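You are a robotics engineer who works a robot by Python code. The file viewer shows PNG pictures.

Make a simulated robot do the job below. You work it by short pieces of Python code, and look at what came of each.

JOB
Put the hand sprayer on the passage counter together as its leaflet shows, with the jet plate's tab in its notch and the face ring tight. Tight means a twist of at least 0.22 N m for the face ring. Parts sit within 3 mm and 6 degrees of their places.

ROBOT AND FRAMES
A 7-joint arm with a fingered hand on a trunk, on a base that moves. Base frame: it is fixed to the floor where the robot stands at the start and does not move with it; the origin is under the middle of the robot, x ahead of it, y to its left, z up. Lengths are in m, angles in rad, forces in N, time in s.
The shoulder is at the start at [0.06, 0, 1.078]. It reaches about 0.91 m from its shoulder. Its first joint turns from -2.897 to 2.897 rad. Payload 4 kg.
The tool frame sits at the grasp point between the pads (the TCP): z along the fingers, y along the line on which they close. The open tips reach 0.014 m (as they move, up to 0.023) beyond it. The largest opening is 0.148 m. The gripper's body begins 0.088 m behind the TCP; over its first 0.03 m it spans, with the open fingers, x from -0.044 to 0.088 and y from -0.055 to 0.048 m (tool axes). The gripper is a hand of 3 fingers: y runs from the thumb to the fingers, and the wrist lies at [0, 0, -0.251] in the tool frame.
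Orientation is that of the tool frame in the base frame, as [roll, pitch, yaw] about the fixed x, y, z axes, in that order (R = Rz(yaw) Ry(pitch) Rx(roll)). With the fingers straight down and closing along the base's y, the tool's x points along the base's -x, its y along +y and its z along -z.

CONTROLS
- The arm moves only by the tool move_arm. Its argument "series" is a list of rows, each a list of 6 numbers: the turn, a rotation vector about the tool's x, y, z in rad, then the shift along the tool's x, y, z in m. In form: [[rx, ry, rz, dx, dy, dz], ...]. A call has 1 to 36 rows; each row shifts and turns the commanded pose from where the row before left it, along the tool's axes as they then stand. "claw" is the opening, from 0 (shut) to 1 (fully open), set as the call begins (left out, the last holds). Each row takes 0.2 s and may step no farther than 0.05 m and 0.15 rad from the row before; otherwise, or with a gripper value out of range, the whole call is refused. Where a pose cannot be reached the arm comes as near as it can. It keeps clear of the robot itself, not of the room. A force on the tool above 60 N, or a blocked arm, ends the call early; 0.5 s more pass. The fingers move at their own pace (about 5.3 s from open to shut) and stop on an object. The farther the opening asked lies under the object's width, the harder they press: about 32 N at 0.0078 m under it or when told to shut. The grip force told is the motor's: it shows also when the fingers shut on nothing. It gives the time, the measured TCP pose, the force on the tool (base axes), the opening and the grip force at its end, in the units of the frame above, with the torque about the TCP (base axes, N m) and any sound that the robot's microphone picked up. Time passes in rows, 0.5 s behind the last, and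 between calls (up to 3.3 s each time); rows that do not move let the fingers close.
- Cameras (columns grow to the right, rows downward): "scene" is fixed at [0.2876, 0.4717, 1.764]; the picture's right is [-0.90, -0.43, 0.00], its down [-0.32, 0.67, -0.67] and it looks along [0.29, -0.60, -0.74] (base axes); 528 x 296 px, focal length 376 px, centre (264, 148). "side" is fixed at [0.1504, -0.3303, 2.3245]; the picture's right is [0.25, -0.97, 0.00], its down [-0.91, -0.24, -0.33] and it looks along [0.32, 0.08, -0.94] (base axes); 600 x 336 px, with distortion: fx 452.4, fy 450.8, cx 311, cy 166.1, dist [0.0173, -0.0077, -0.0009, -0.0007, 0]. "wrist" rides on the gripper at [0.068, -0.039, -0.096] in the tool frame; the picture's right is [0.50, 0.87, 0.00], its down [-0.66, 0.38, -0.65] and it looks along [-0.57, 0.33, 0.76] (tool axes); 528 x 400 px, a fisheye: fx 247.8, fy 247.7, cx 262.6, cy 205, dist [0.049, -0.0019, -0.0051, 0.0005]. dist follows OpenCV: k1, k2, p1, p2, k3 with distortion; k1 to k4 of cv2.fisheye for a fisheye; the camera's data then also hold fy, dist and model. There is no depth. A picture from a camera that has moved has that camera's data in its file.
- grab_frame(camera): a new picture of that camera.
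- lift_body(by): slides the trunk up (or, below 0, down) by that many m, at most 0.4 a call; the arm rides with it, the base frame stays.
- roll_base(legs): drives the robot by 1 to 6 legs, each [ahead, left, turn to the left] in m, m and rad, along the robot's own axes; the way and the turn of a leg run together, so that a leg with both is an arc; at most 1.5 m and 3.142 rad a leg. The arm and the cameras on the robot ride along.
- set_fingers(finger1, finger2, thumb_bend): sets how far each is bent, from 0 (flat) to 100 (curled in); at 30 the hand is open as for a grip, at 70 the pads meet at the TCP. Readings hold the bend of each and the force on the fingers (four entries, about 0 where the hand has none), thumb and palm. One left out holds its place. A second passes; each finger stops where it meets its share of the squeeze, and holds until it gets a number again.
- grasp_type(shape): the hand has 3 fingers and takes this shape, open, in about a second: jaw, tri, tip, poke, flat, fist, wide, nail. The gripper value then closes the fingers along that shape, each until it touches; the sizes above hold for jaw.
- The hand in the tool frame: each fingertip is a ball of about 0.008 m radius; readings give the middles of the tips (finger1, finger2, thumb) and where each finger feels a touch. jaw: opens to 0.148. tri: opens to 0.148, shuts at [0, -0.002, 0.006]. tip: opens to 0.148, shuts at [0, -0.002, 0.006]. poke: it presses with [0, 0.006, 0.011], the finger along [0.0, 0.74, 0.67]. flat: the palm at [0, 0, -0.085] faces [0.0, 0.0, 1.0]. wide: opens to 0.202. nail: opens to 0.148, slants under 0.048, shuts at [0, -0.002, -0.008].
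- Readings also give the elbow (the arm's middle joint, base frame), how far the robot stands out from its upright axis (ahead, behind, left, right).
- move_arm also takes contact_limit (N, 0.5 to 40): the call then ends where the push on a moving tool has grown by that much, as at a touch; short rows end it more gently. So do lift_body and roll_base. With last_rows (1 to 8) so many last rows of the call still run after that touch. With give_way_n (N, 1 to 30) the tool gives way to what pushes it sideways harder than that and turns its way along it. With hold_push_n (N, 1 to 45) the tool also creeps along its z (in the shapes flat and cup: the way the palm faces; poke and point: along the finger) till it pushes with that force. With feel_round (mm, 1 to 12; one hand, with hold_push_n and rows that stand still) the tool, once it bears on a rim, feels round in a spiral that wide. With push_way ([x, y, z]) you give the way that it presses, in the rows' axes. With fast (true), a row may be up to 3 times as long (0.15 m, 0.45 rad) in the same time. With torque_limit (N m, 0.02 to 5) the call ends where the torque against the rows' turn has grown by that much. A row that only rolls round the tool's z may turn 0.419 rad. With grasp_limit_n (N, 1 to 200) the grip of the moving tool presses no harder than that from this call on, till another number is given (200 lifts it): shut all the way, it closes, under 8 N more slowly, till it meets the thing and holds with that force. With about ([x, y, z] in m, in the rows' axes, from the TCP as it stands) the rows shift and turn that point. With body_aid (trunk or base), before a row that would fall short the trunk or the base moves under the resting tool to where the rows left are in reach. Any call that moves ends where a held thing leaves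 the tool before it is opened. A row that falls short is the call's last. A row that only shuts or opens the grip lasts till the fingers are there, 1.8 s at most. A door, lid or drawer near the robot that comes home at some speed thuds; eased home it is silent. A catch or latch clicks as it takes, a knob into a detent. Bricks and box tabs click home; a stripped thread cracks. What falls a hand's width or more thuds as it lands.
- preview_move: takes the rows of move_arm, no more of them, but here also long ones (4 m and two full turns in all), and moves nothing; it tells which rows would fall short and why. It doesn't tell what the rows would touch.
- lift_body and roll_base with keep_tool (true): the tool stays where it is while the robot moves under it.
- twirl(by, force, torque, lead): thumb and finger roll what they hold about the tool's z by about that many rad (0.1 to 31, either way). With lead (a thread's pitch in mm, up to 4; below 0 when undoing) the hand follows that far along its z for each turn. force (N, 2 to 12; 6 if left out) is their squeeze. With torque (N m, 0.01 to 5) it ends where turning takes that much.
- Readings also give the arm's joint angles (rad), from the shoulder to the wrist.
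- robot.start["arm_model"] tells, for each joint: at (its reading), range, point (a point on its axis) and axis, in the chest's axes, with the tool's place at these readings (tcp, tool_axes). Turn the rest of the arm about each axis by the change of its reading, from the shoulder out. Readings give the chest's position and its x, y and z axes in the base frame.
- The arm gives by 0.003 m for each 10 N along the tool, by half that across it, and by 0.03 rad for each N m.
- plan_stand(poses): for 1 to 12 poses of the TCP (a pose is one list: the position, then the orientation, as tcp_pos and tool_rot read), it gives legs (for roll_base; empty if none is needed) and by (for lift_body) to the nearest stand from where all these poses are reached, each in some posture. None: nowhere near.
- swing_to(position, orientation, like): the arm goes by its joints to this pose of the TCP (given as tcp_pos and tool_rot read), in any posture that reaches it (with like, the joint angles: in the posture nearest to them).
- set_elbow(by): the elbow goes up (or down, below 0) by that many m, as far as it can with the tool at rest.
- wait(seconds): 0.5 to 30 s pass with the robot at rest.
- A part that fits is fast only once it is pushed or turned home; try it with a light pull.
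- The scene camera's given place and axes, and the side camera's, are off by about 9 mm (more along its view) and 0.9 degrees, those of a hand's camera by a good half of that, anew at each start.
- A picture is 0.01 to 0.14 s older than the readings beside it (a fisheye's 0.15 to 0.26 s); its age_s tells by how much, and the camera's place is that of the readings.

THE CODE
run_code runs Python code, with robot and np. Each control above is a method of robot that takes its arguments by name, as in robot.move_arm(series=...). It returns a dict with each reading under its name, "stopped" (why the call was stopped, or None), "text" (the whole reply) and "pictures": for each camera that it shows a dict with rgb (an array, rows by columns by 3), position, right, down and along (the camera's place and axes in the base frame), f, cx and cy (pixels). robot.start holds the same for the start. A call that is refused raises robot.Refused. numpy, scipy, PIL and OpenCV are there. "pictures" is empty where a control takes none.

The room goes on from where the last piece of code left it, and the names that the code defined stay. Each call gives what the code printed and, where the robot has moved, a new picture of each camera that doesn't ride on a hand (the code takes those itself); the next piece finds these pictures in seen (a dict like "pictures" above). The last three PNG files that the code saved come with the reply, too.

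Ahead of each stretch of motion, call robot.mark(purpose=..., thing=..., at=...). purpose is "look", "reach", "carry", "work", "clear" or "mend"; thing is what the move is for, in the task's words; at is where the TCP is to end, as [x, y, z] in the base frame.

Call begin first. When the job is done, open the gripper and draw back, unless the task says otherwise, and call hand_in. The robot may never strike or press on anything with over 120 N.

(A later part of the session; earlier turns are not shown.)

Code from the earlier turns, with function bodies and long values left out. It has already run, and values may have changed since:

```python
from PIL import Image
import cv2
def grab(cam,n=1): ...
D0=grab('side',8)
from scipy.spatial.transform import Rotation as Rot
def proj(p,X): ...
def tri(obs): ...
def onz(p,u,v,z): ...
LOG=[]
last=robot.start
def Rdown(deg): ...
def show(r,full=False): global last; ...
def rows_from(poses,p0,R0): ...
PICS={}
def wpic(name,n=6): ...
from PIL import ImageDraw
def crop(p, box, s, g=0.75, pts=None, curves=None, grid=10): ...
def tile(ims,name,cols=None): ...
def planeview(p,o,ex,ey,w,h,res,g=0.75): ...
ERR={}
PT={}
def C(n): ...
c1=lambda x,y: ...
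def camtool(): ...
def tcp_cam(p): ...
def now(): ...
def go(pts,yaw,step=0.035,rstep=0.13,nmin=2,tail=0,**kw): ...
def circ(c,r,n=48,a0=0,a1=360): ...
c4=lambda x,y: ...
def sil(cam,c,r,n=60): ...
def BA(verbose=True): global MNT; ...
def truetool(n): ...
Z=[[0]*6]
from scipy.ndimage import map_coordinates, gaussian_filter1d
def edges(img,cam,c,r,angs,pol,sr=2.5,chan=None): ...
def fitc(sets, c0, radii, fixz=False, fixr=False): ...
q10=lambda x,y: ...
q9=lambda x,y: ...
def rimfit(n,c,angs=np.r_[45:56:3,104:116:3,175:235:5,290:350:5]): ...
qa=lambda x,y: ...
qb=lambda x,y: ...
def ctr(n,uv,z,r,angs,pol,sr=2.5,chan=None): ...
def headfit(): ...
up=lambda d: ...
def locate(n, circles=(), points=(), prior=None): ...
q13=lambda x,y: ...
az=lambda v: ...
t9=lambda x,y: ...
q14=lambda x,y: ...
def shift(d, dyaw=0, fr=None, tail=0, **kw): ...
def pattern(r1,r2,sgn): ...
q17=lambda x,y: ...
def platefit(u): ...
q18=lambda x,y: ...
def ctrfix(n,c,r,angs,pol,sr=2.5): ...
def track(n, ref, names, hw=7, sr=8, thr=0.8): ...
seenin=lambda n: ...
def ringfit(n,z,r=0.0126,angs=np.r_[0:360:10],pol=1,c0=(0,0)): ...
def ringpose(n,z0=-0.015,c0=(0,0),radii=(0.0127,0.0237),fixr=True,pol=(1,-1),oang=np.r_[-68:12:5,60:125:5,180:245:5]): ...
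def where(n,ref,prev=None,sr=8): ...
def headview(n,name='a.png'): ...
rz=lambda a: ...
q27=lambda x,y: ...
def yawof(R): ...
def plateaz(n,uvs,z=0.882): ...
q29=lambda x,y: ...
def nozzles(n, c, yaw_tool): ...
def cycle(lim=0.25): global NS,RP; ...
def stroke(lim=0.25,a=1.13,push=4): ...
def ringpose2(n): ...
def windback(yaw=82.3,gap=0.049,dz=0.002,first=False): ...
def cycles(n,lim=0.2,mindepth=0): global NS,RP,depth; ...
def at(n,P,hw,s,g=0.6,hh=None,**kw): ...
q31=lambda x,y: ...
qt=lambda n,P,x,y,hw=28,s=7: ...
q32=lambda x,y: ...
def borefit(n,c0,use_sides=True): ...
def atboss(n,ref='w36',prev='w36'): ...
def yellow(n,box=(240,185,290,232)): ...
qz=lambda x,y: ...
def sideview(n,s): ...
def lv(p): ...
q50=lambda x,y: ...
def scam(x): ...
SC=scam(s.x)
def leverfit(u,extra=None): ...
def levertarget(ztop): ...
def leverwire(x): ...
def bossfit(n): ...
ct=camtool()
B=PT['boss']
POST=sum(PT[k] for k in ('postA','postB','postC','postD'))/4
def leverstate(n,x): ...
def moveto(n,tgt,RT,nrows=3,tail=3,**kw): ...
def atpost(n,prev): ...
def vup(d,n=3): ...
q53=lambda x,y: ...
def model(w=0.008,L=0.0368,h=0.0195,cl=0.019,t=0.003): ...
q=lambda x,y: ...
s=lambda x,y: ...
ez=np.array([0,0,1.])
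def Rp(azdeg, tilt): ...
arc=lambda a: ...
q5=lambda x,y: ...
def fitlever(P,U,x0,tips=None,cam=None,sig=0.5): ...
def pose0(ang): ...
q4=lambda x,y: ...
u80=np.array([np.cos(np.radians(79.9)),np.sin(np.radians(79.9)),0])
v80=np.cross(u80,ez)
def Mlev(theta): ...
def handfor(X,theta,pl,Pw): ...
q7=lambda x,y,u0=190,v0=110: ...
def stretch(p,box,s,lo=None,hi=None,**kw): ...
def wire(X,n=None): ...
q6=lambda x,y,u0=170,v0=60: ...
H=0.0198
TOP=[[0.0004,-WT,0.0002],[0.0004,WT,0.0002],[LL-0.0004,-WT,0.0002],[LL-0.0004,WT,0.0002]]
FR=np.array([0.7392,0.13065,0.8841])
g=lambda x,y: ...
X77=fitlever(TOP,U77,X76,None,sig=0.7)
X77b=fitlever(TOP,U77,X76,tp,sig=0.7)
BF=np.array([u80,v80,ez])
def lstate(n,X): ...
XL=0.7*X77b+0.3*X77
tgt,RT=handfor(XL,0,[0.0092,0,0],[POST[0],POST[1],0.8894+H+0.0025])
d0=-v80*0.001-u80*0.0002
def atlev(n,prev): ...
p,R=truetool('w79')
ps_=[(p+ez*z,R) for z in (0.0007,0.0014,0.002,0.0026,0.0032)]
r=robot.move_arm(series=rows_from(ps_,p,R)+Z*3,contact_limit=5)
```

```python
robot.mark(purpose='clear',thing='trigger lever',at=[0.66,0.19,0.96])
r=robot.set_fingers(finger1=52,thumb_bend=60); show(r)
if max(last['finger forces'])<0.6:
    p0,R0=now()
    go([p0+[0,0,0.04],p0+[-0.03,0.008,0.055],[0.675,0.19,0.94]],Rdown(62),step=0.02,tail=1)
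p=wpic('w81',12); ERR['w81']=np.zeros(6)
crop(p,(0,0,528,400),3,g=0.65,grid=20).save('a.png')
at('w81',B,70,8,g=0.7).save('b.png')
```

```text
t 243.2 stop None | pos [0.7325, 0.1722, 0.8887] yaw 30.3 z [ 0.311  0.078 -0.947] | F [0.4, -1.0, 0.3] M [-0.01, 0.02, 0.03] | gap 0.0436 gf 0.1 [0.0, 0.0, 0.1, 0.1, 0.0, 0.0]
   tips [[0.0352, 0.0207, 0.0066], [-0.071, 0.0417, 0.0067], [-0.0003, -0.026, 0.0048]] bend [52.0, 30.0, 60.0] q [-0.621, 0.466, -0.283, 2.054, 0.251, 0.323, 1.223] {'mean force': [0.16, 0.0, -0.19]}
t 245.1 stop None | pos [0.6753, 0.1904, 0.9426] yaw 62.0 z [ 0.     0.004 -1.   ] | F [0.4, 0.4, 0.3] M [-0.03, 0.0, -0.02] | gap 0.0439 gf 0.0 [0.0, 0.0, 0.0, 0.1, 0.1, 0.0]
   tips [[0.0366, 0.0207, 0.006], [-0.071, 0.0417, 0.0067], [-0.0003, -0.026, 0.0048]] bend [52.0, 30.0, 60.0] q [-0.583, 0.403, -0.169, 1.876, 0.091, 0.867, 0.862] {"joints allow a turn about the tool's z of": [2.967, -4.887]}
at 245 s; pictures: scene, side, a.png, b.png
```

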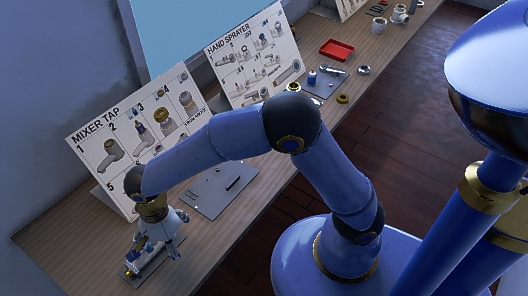

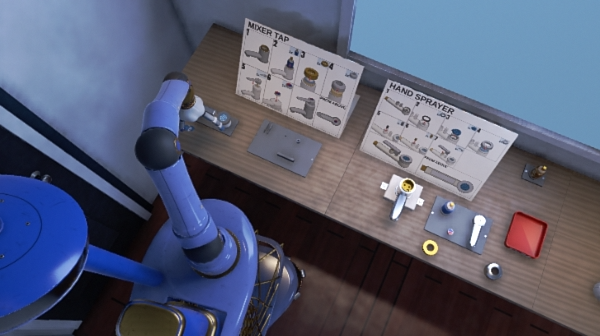

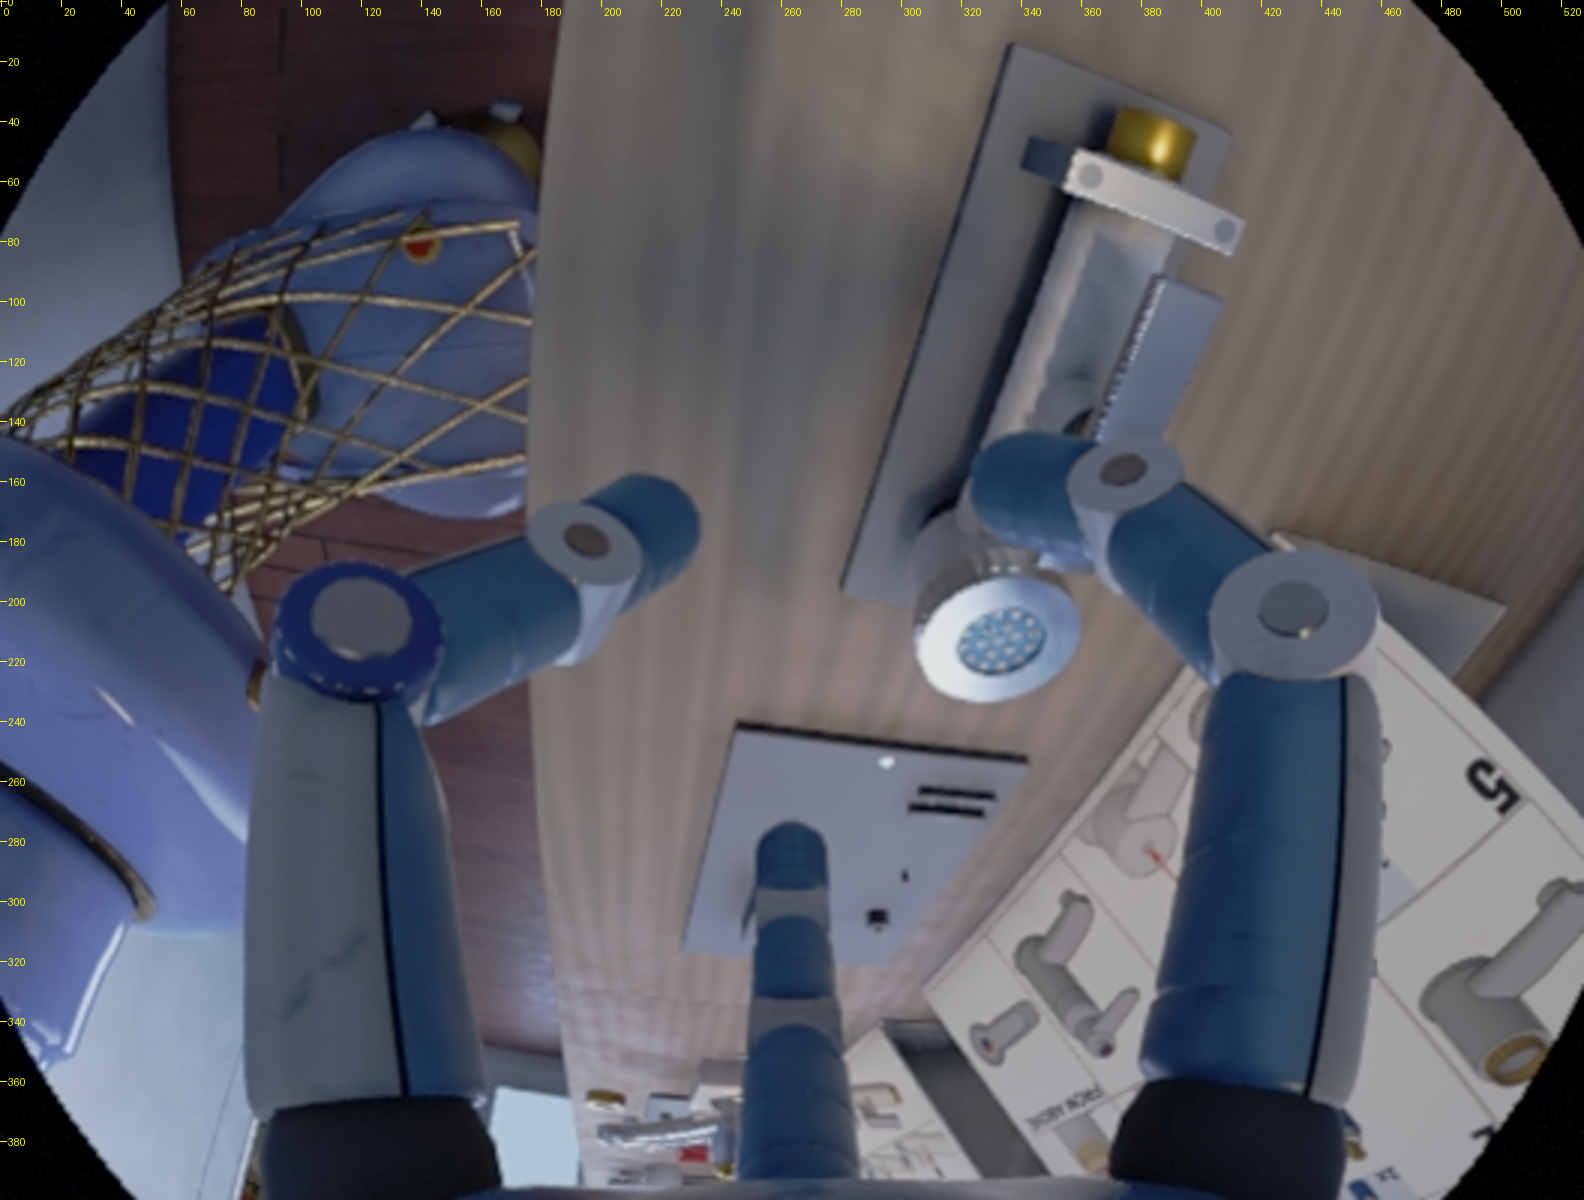

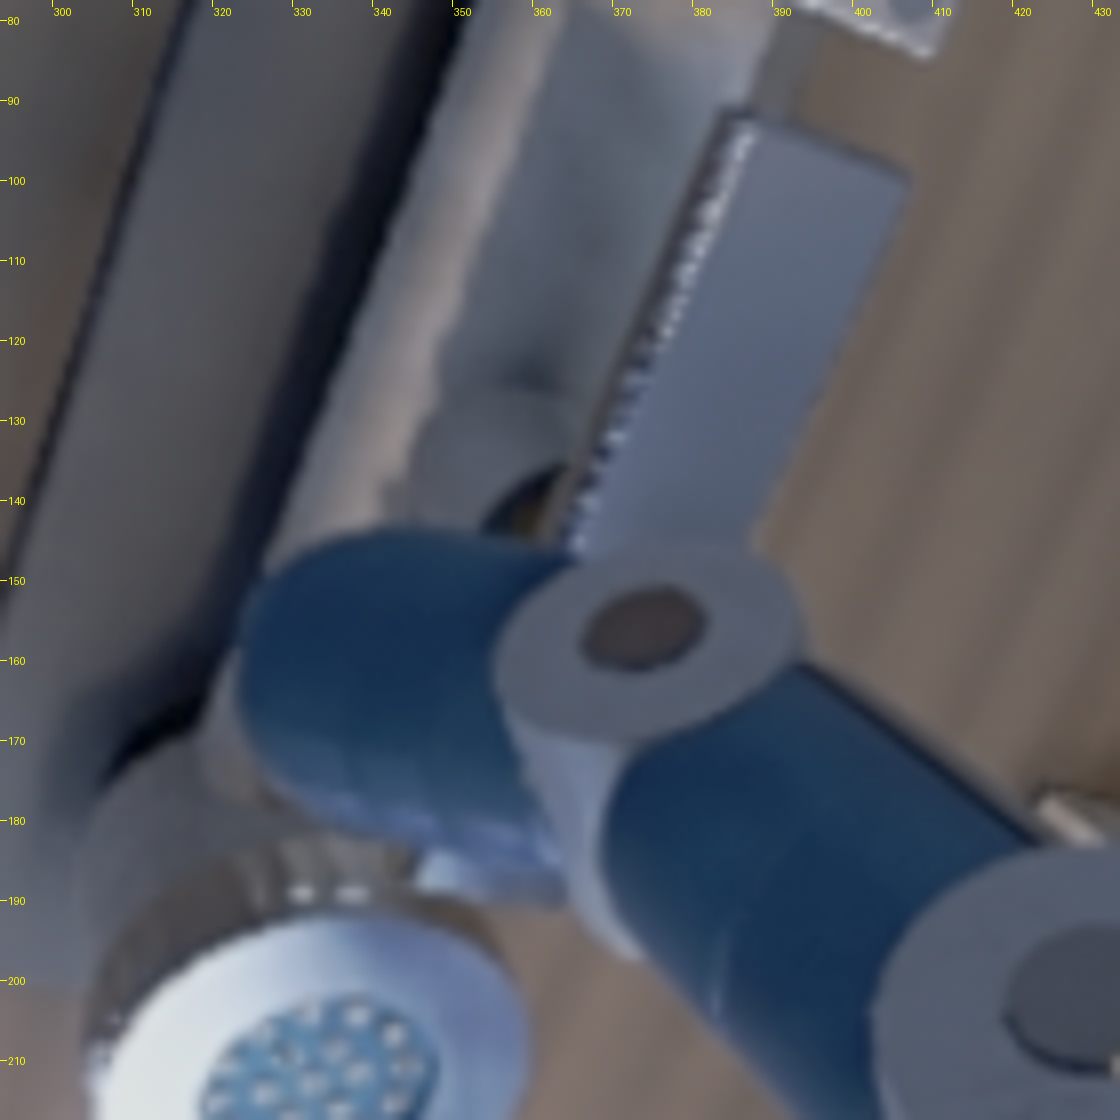

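```python
robot.mark(purpose='clear',thing='hand sprayer',at=[0.60,0.16,1.02])
go([[0.60,0.16,1.02]],62,step=0.02,claw=1.0,grasp_limit_n=200,tail=2)
p=wpic('w82',16); ERR['w82']=np.zeros(6)
seat=np.r_[np.array([POST[0],POST[1],0.8950])-u80*0.0092,Rot.from_matrix(Mlev(0)).as_rotvec()]
locate('w81',points=[(PT['clampN'],np.array(c4(1090,176))),(PT['clampF'],np.array(c4(1225,230))),(PT['screwL'],np.array(c4(886,762))),(FR,np.array(c4(1001,641)))])
tile([at('w81',B,65,6,g=0.7,curves=[proj(C('w81'),wire(seat))]),at('w82',B,39,10,g=0.7,curves=[proj(C('w82'),wire(seat))])],'a.png')
ps=grab('scene',16); pd=grab('side',16)
u,v=proj(SC,B)[0].round().astype(int); i1=crop(ps,(u-40,v-40,u+40,v+40),10,g=0.7)
u,v=proj(D0,B)[0].round().astype(int); i2=crop(pd,(u-33,v-33,u+33,v+33),12,g=0.7)
tile([i1,i2],'b.png')
st=robot.start['pictures']
tile([Image.fromarray(np.asarray(a['rgb'])).resize((900,504)) for a in (st['scene'],ps,st['side'],pd)],'c.png',2)
```

```text
t 247.2 stop None | pos [0.5992, 0.1605, 1.0199] yaw 62.1 z [-0.002  0.002 -1.   ] | F [0.6, 1.8, 0.2] M [0.01, -0.02, 0.0] | gap 0.1475 gf 0.1 [0.1, 0.0, 0.0, 0.0, 0.0, 0.0]
   tips [[0.0711, 0.0416, 0.0051], [-0.0724, 0.0413, 0.0044], [-0.0002, -0.0832, 0.0062]] bend [30.0, 30.0, 30.0] q [-0.628, 0.07, -0.171, 2.061, 0.017, 1.014, 0.942] {'mean force': [-0.37, -0.02, 0.16], "joints allow a turn about the tool's z of": [2.094, -3.84]}
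w81 err [ 0.0002 -0.001   0.0003  0.0001 -0.0008 -0.002 ] rms 0.81 []
at 247 s; pictures: scene, side, a.png, b.png, c.png
```

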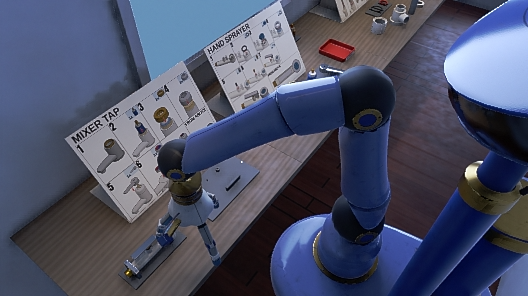

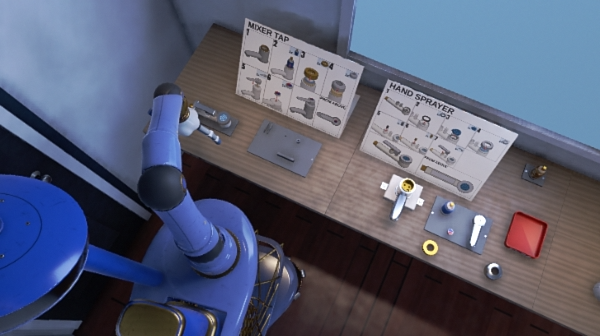

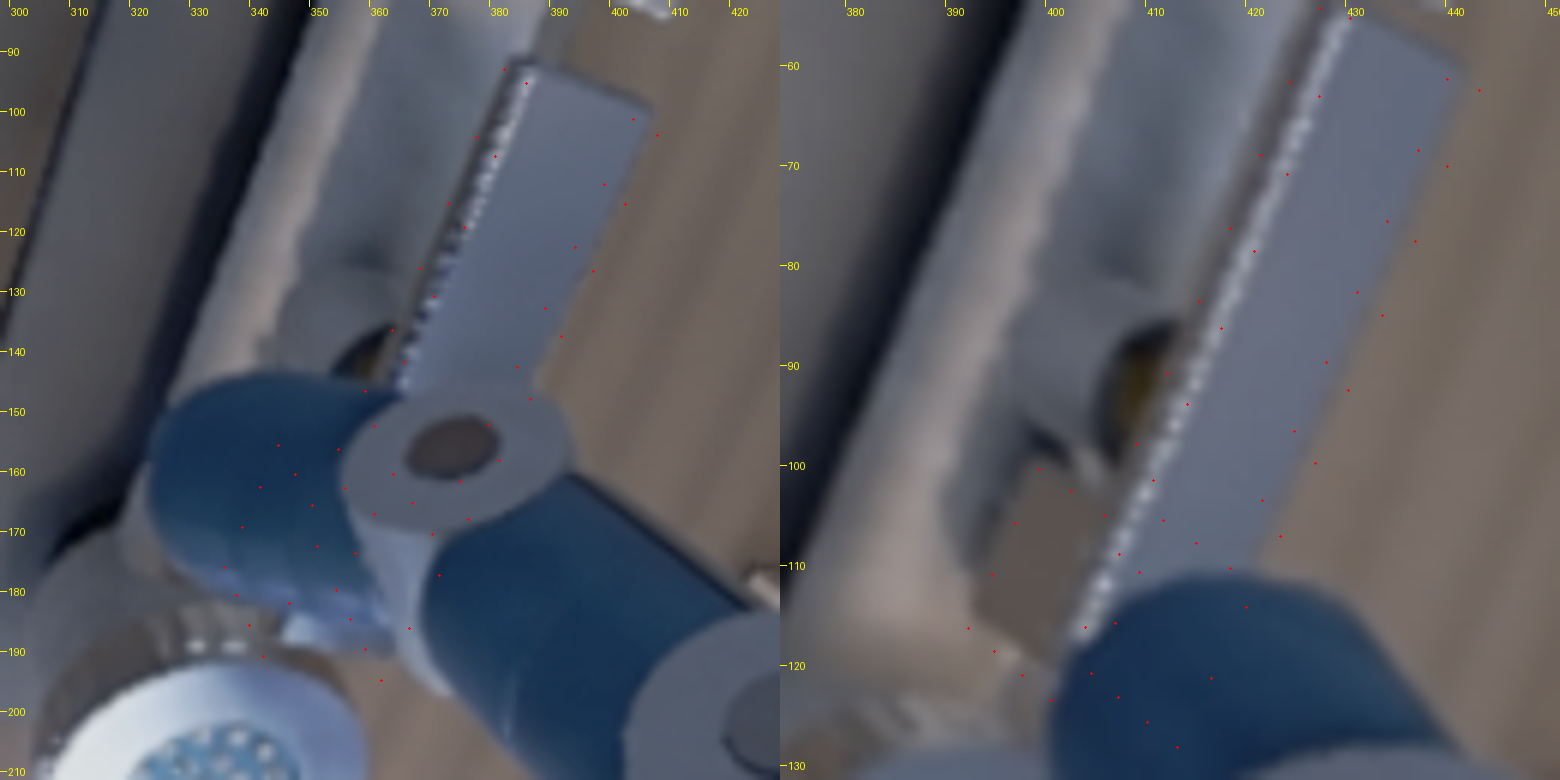

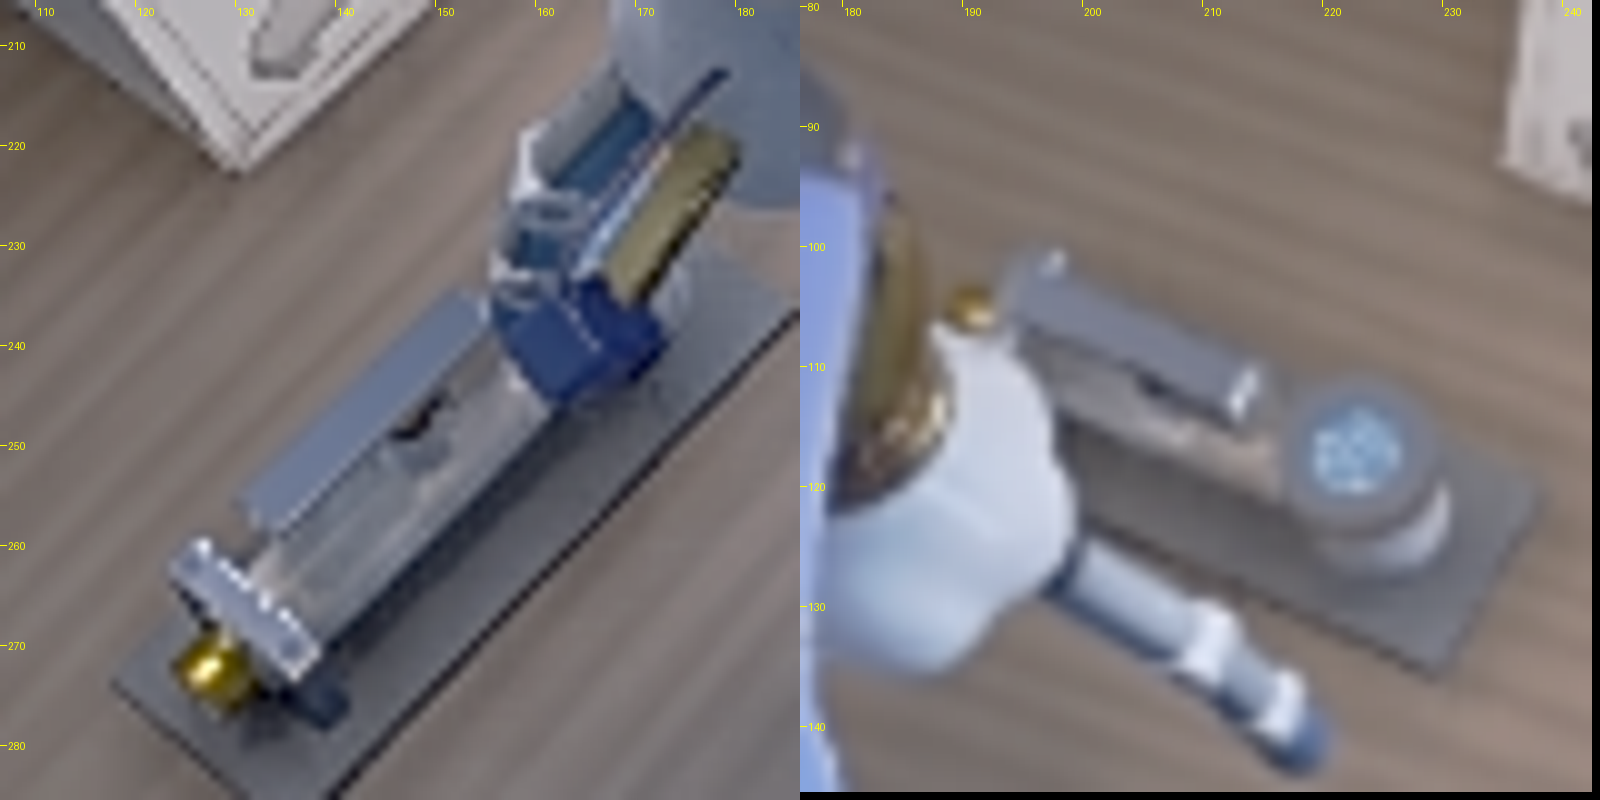

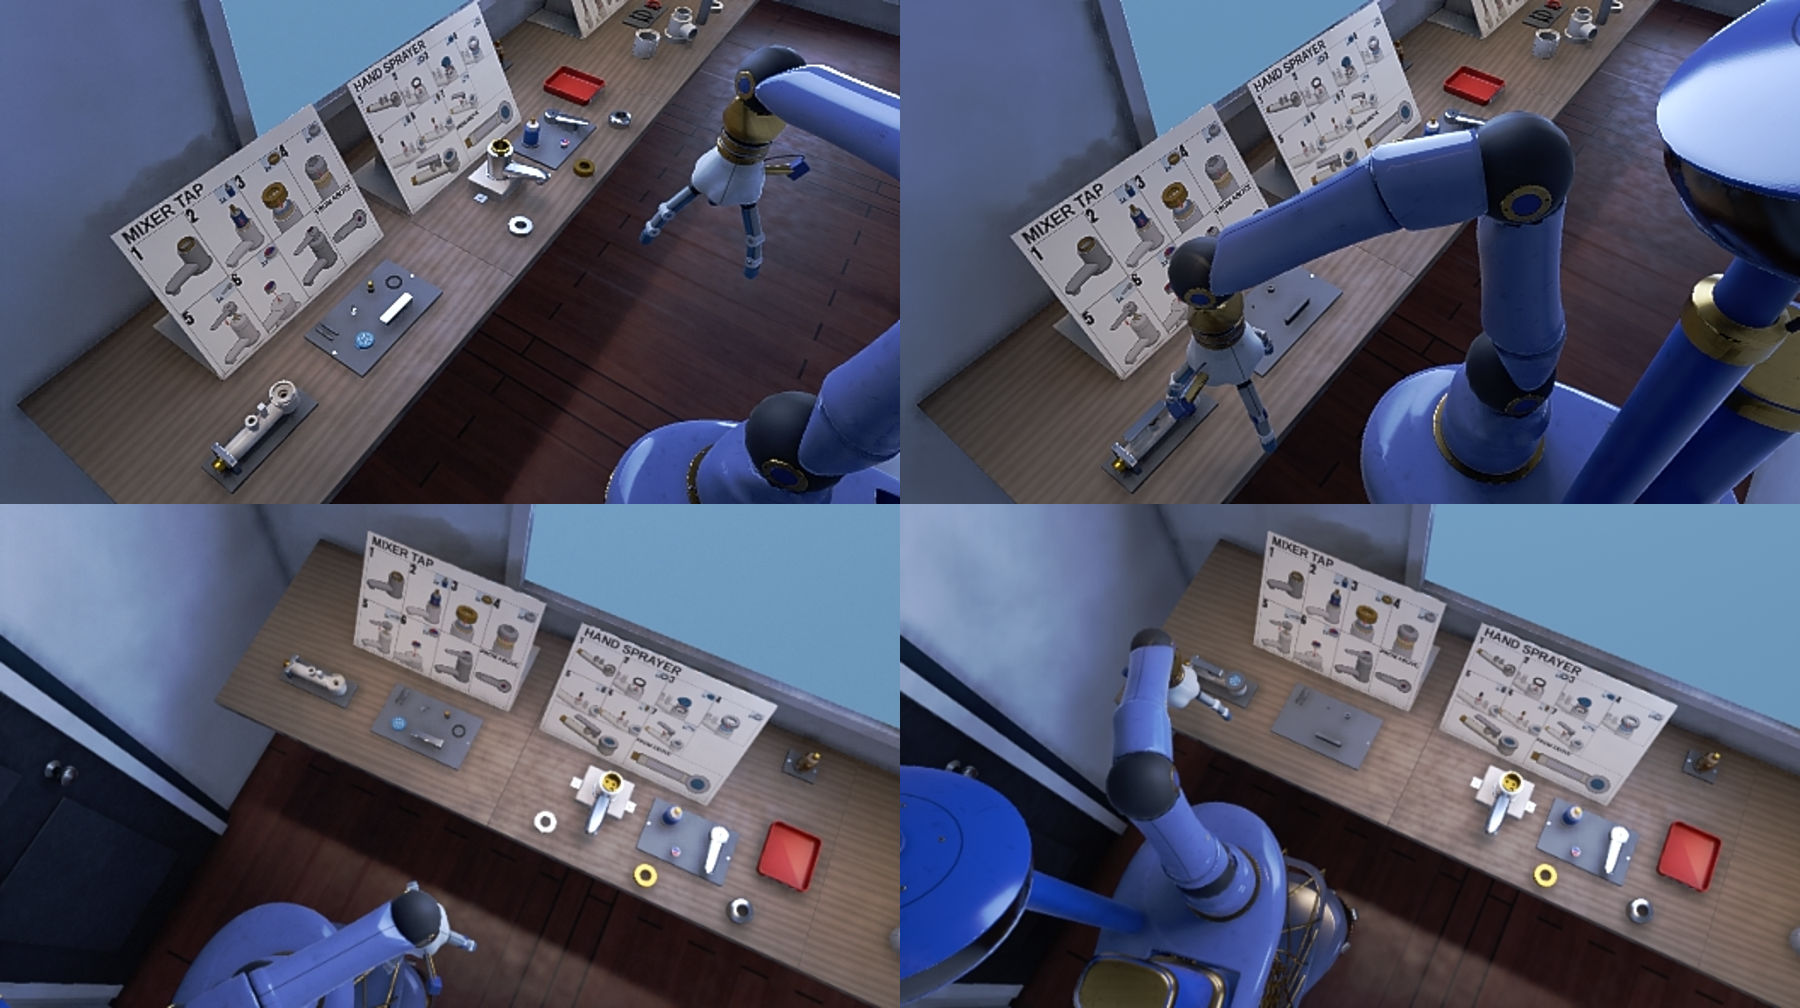

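```python
g5=lambda x,y:(160+x/5-.5,y/5-.5)
for n,U in (('w79',[g5(606,1088),g5(753,1011),g5(263,339),g5(455,256)]),('w80',[g5(599,1077),g5(747,998),g5(256,325),g5(446,245)])):
    lstate(n,fitlever(TOP,U,XL,None,sig=0.7))
u0,v0=proj(C('w81'),B)[0].round().astype(int)-65
g6=lambda x,y:(u0+x/6-.5,v0+y/6-.5)
for nm,a,b in (('C',g5(256,325),g6(532,64)),('D',g5(446,245),g6(657,107))):
    X,e=tri([(C('w80'),*a),(C('w81'),*b)]); print(nm,(BF@(X-POST)*1e3).round(1),e,(BF@(onz(C('w81'),*b,0.895)-POST)*1e3).round(1))
print('A',(BF@(onz(C('w81'),*g6(283,640),0.895)-POST)*1e3).round(1))
crop(PICS['w82'],(350,0,480,170),7,g=0.7,pts=proj(C('w82'),np.array([PT['clampN'],PT['clampF'],FR])),curves=[proj(C('w82'),wire(seat)),proj(C('w82'),circ(B,0.0092,24)),proj(C('w82'),circ(FR,0.0237,36))]).save('a.png')
```

```text
origin [ 0.0062  0.0147 -0.0044] sd [0.0003 0.0002 0.0005] [3.  2.  0.4] rms 0.31
 x axis (ec,ea,z) [ 0.9184 -0.3766  0.1216] angle 7.5  y axis [0.3256 0.8937 0.3088]
rot (roll,pitch,yaw) [ 0.9  0.2 -0.7] mm: top [1.5 0.1 5.6] foot [  1.6  -0.2 -14.2] free [66.8 -0.8  5.8]
origin [ 0.0068  0.0137 -0.0038] sd [0.0003 0.0003 0.0006] [3.1 2.1 0.4] rms 0.45
 x axis (ec,ea,z) [ 0.9155 -0.378   0.1375] angle 8.5  y axis [0.3197 0.8913 0.3217]
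rot (roll,pitch,yaw) [ 1.8 -0.6 -0.6] mm: top [ 2.2 -0.2  5.6] foot [  1.9  -0.8 -14.2] free [67.5 -0.8  4.9]
C [67.2 -8.8  5.3] [0.0002, 0.0002] [67.4 -8.9  5.6]
D [67.6  7.3  5. ] [0.0006, 0.0006] [68.2  7.1  5.6]
A [-6.2 -7.2  5.6]
at 247 s; pictures: a.png
```

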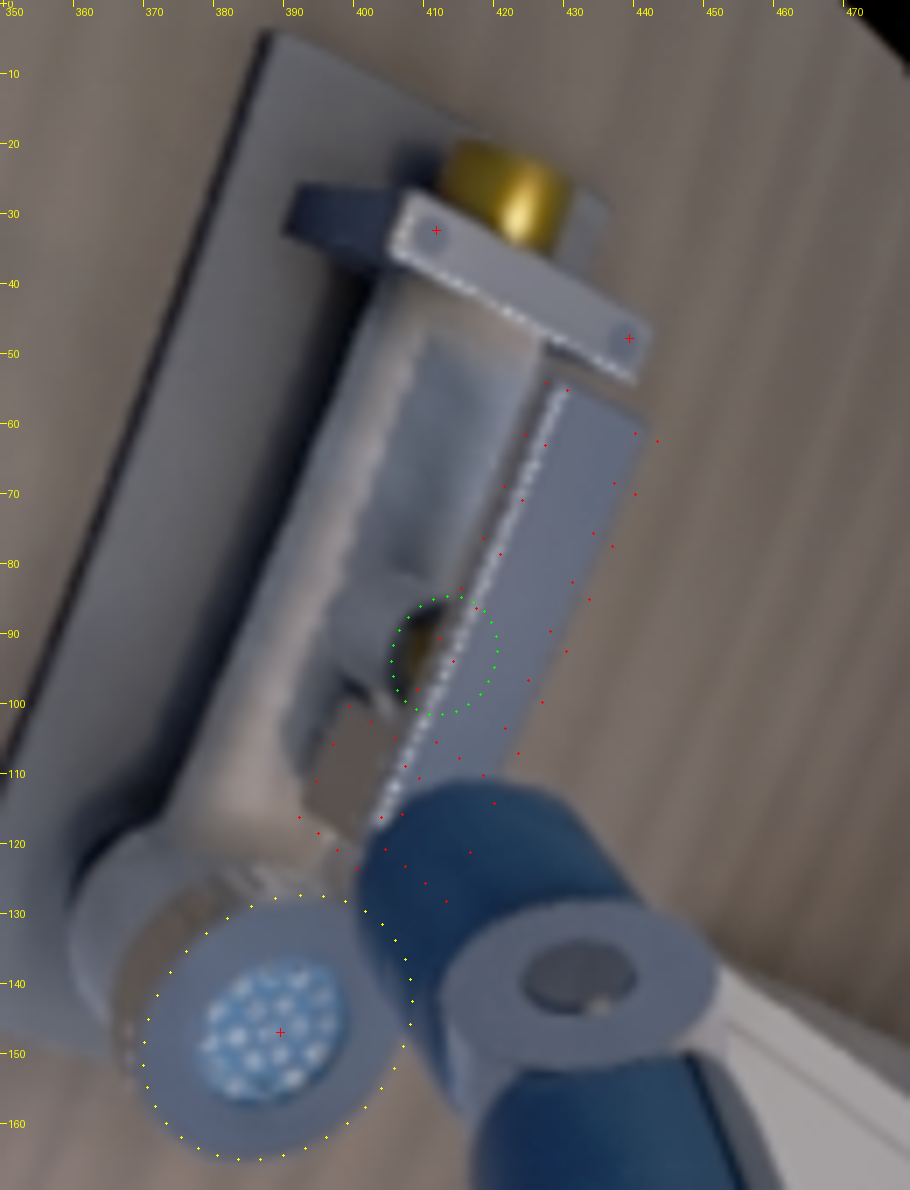

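```python
ims=[]
for n in ('w78','w80','w81'):
    o=np.array([FR[0],FR[1],0.8815])
    im=planeview(C(n) if 'rgb' in C(n) else dict(C(n),rgb=PICS[n]['rgb']),o-v80*0.016+u80*0.016,v80,-u80,0.032,0.032,0.00006,g=1)
    a=np.asarray(im).astype(float); N=a.shape[0]
    f=cv2.GaussianBlur(a[...,0]/(a[...,2]+1),(0,0),9)
    best=None
    def sc(x):
        k6=np.radians(x[2]+np.arange(6)*60); k10=np.radians(x[2]+np.arange(10)*36)
        X=np.r_[0,x[3]*np.sin(k6),x[4]*np.sin(k10)]+x[0]; Y=np.r_[0,-x[3]*np.cos(k6),-x[4]*np.cos(k10)]+x[1]
        return -map_coordinates(f,[Y,X],order=1).mean(),X,Y
    from scipy.optimize import minimize
    rs=[minimize(lambda x:sc(x)[0],[N/2,N/2,t,88,165],method='Nelder-Mead',bounds=[(N/2-25,N/2+25)]*2+[(-15,15),(75,100),(150,178)]) for t in (-5,0.5,5)]
    s=min(rs,key=lambda r:r.fun); print(n,s.x.round(1))
    d=ImageDraw.Draw(im); _,X,Y=sc(s.x)
    for x,y in zip(X,Y): d.ellipse([x-2,y-2,x+2,y+2],fill='red')
    d.line([s.x[0],0,s.x[0],N],fill='yellow'); ims.append(im)
tile(ims,'a.png')
```

```text
w78 [264.8 276.5   5.7  87.6 174.4]
w80 [263.7 279.6   5.1  86.3 176.4]
w81 [273.3 283.9   5.7  87.5 178. ]
at 247 s; pictures: a.png
```

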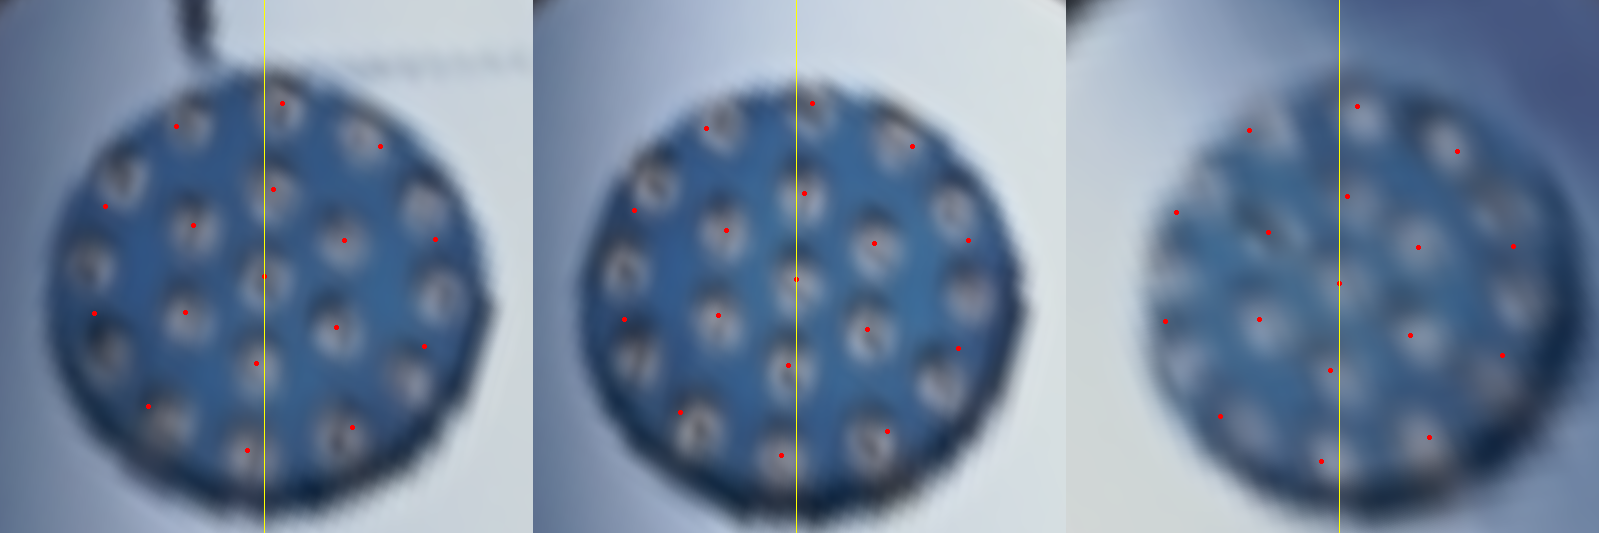

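```python
for n in ('w75','w77','w78','w79','w80','w81','w58','w62'):
    o=np.array([FR[0],FR[1],0.8815])
    im=planeview(C(n) if 'rgb' in C(n) else dict(C(n),rgb=PICS[n]['rgb']),o-v80*0.016+u80*0.016,v80,-u80,0.032,0.032,0.00006,g=1)
    a=np.asarray(im).astype(float); N=a.shape[0]
    f=cv2.GaussianBlur(a[...,0]/(a[...,2]+1),(0,0),9)
    def sc(x):
        k6=np.radians(x[2]+np.arange(6)*60); k=np.radians(x[2]+np.arange(2,11)*30)
        X=np.r_[0,x[3]*np.sin(k6),x[4]*np.sin(k)]+x[0]; Y=np.r_[0,-x[3]*np.cos(k6),-x[4]*np.cos(k)]+x[1]
        return -map_coordinates(f,[Y,X],order=1).mean()
    rs=[minimize(sc,[N/2,N/2+8,t,87,173],method='Nelder-Mead',bounds=[(N/2-25,N/2+25)]*2+[(-15,15),(75,100),(160,180)]) for t in (-5,0.5,5)]
    s=min(rs,key=lambda r:r.fun); print(n,s.x.round(1))
```

```text
w75 [280.  271.    4.9  89.4 176.7]
w77 [263.5 279.5   4.7  86.8 177. ]
w78 [265.  278.5   4.6  87.5 174.9]
w79 [264.  280.    4.9  86.6 176.6]
w80 [263.  281.5   4.8  86.2 177.1]
w81 [275.6 284.4   3.7  87.8 180. ]
w58 [271.5 282.4   4.6  86.9 180. ]
w62 [273.  279.    4.5  85.3 180. ]
at 247 s; pictures: none, as the robot has not moved
```

Request:
hand_in()

```text
Handed in.
```

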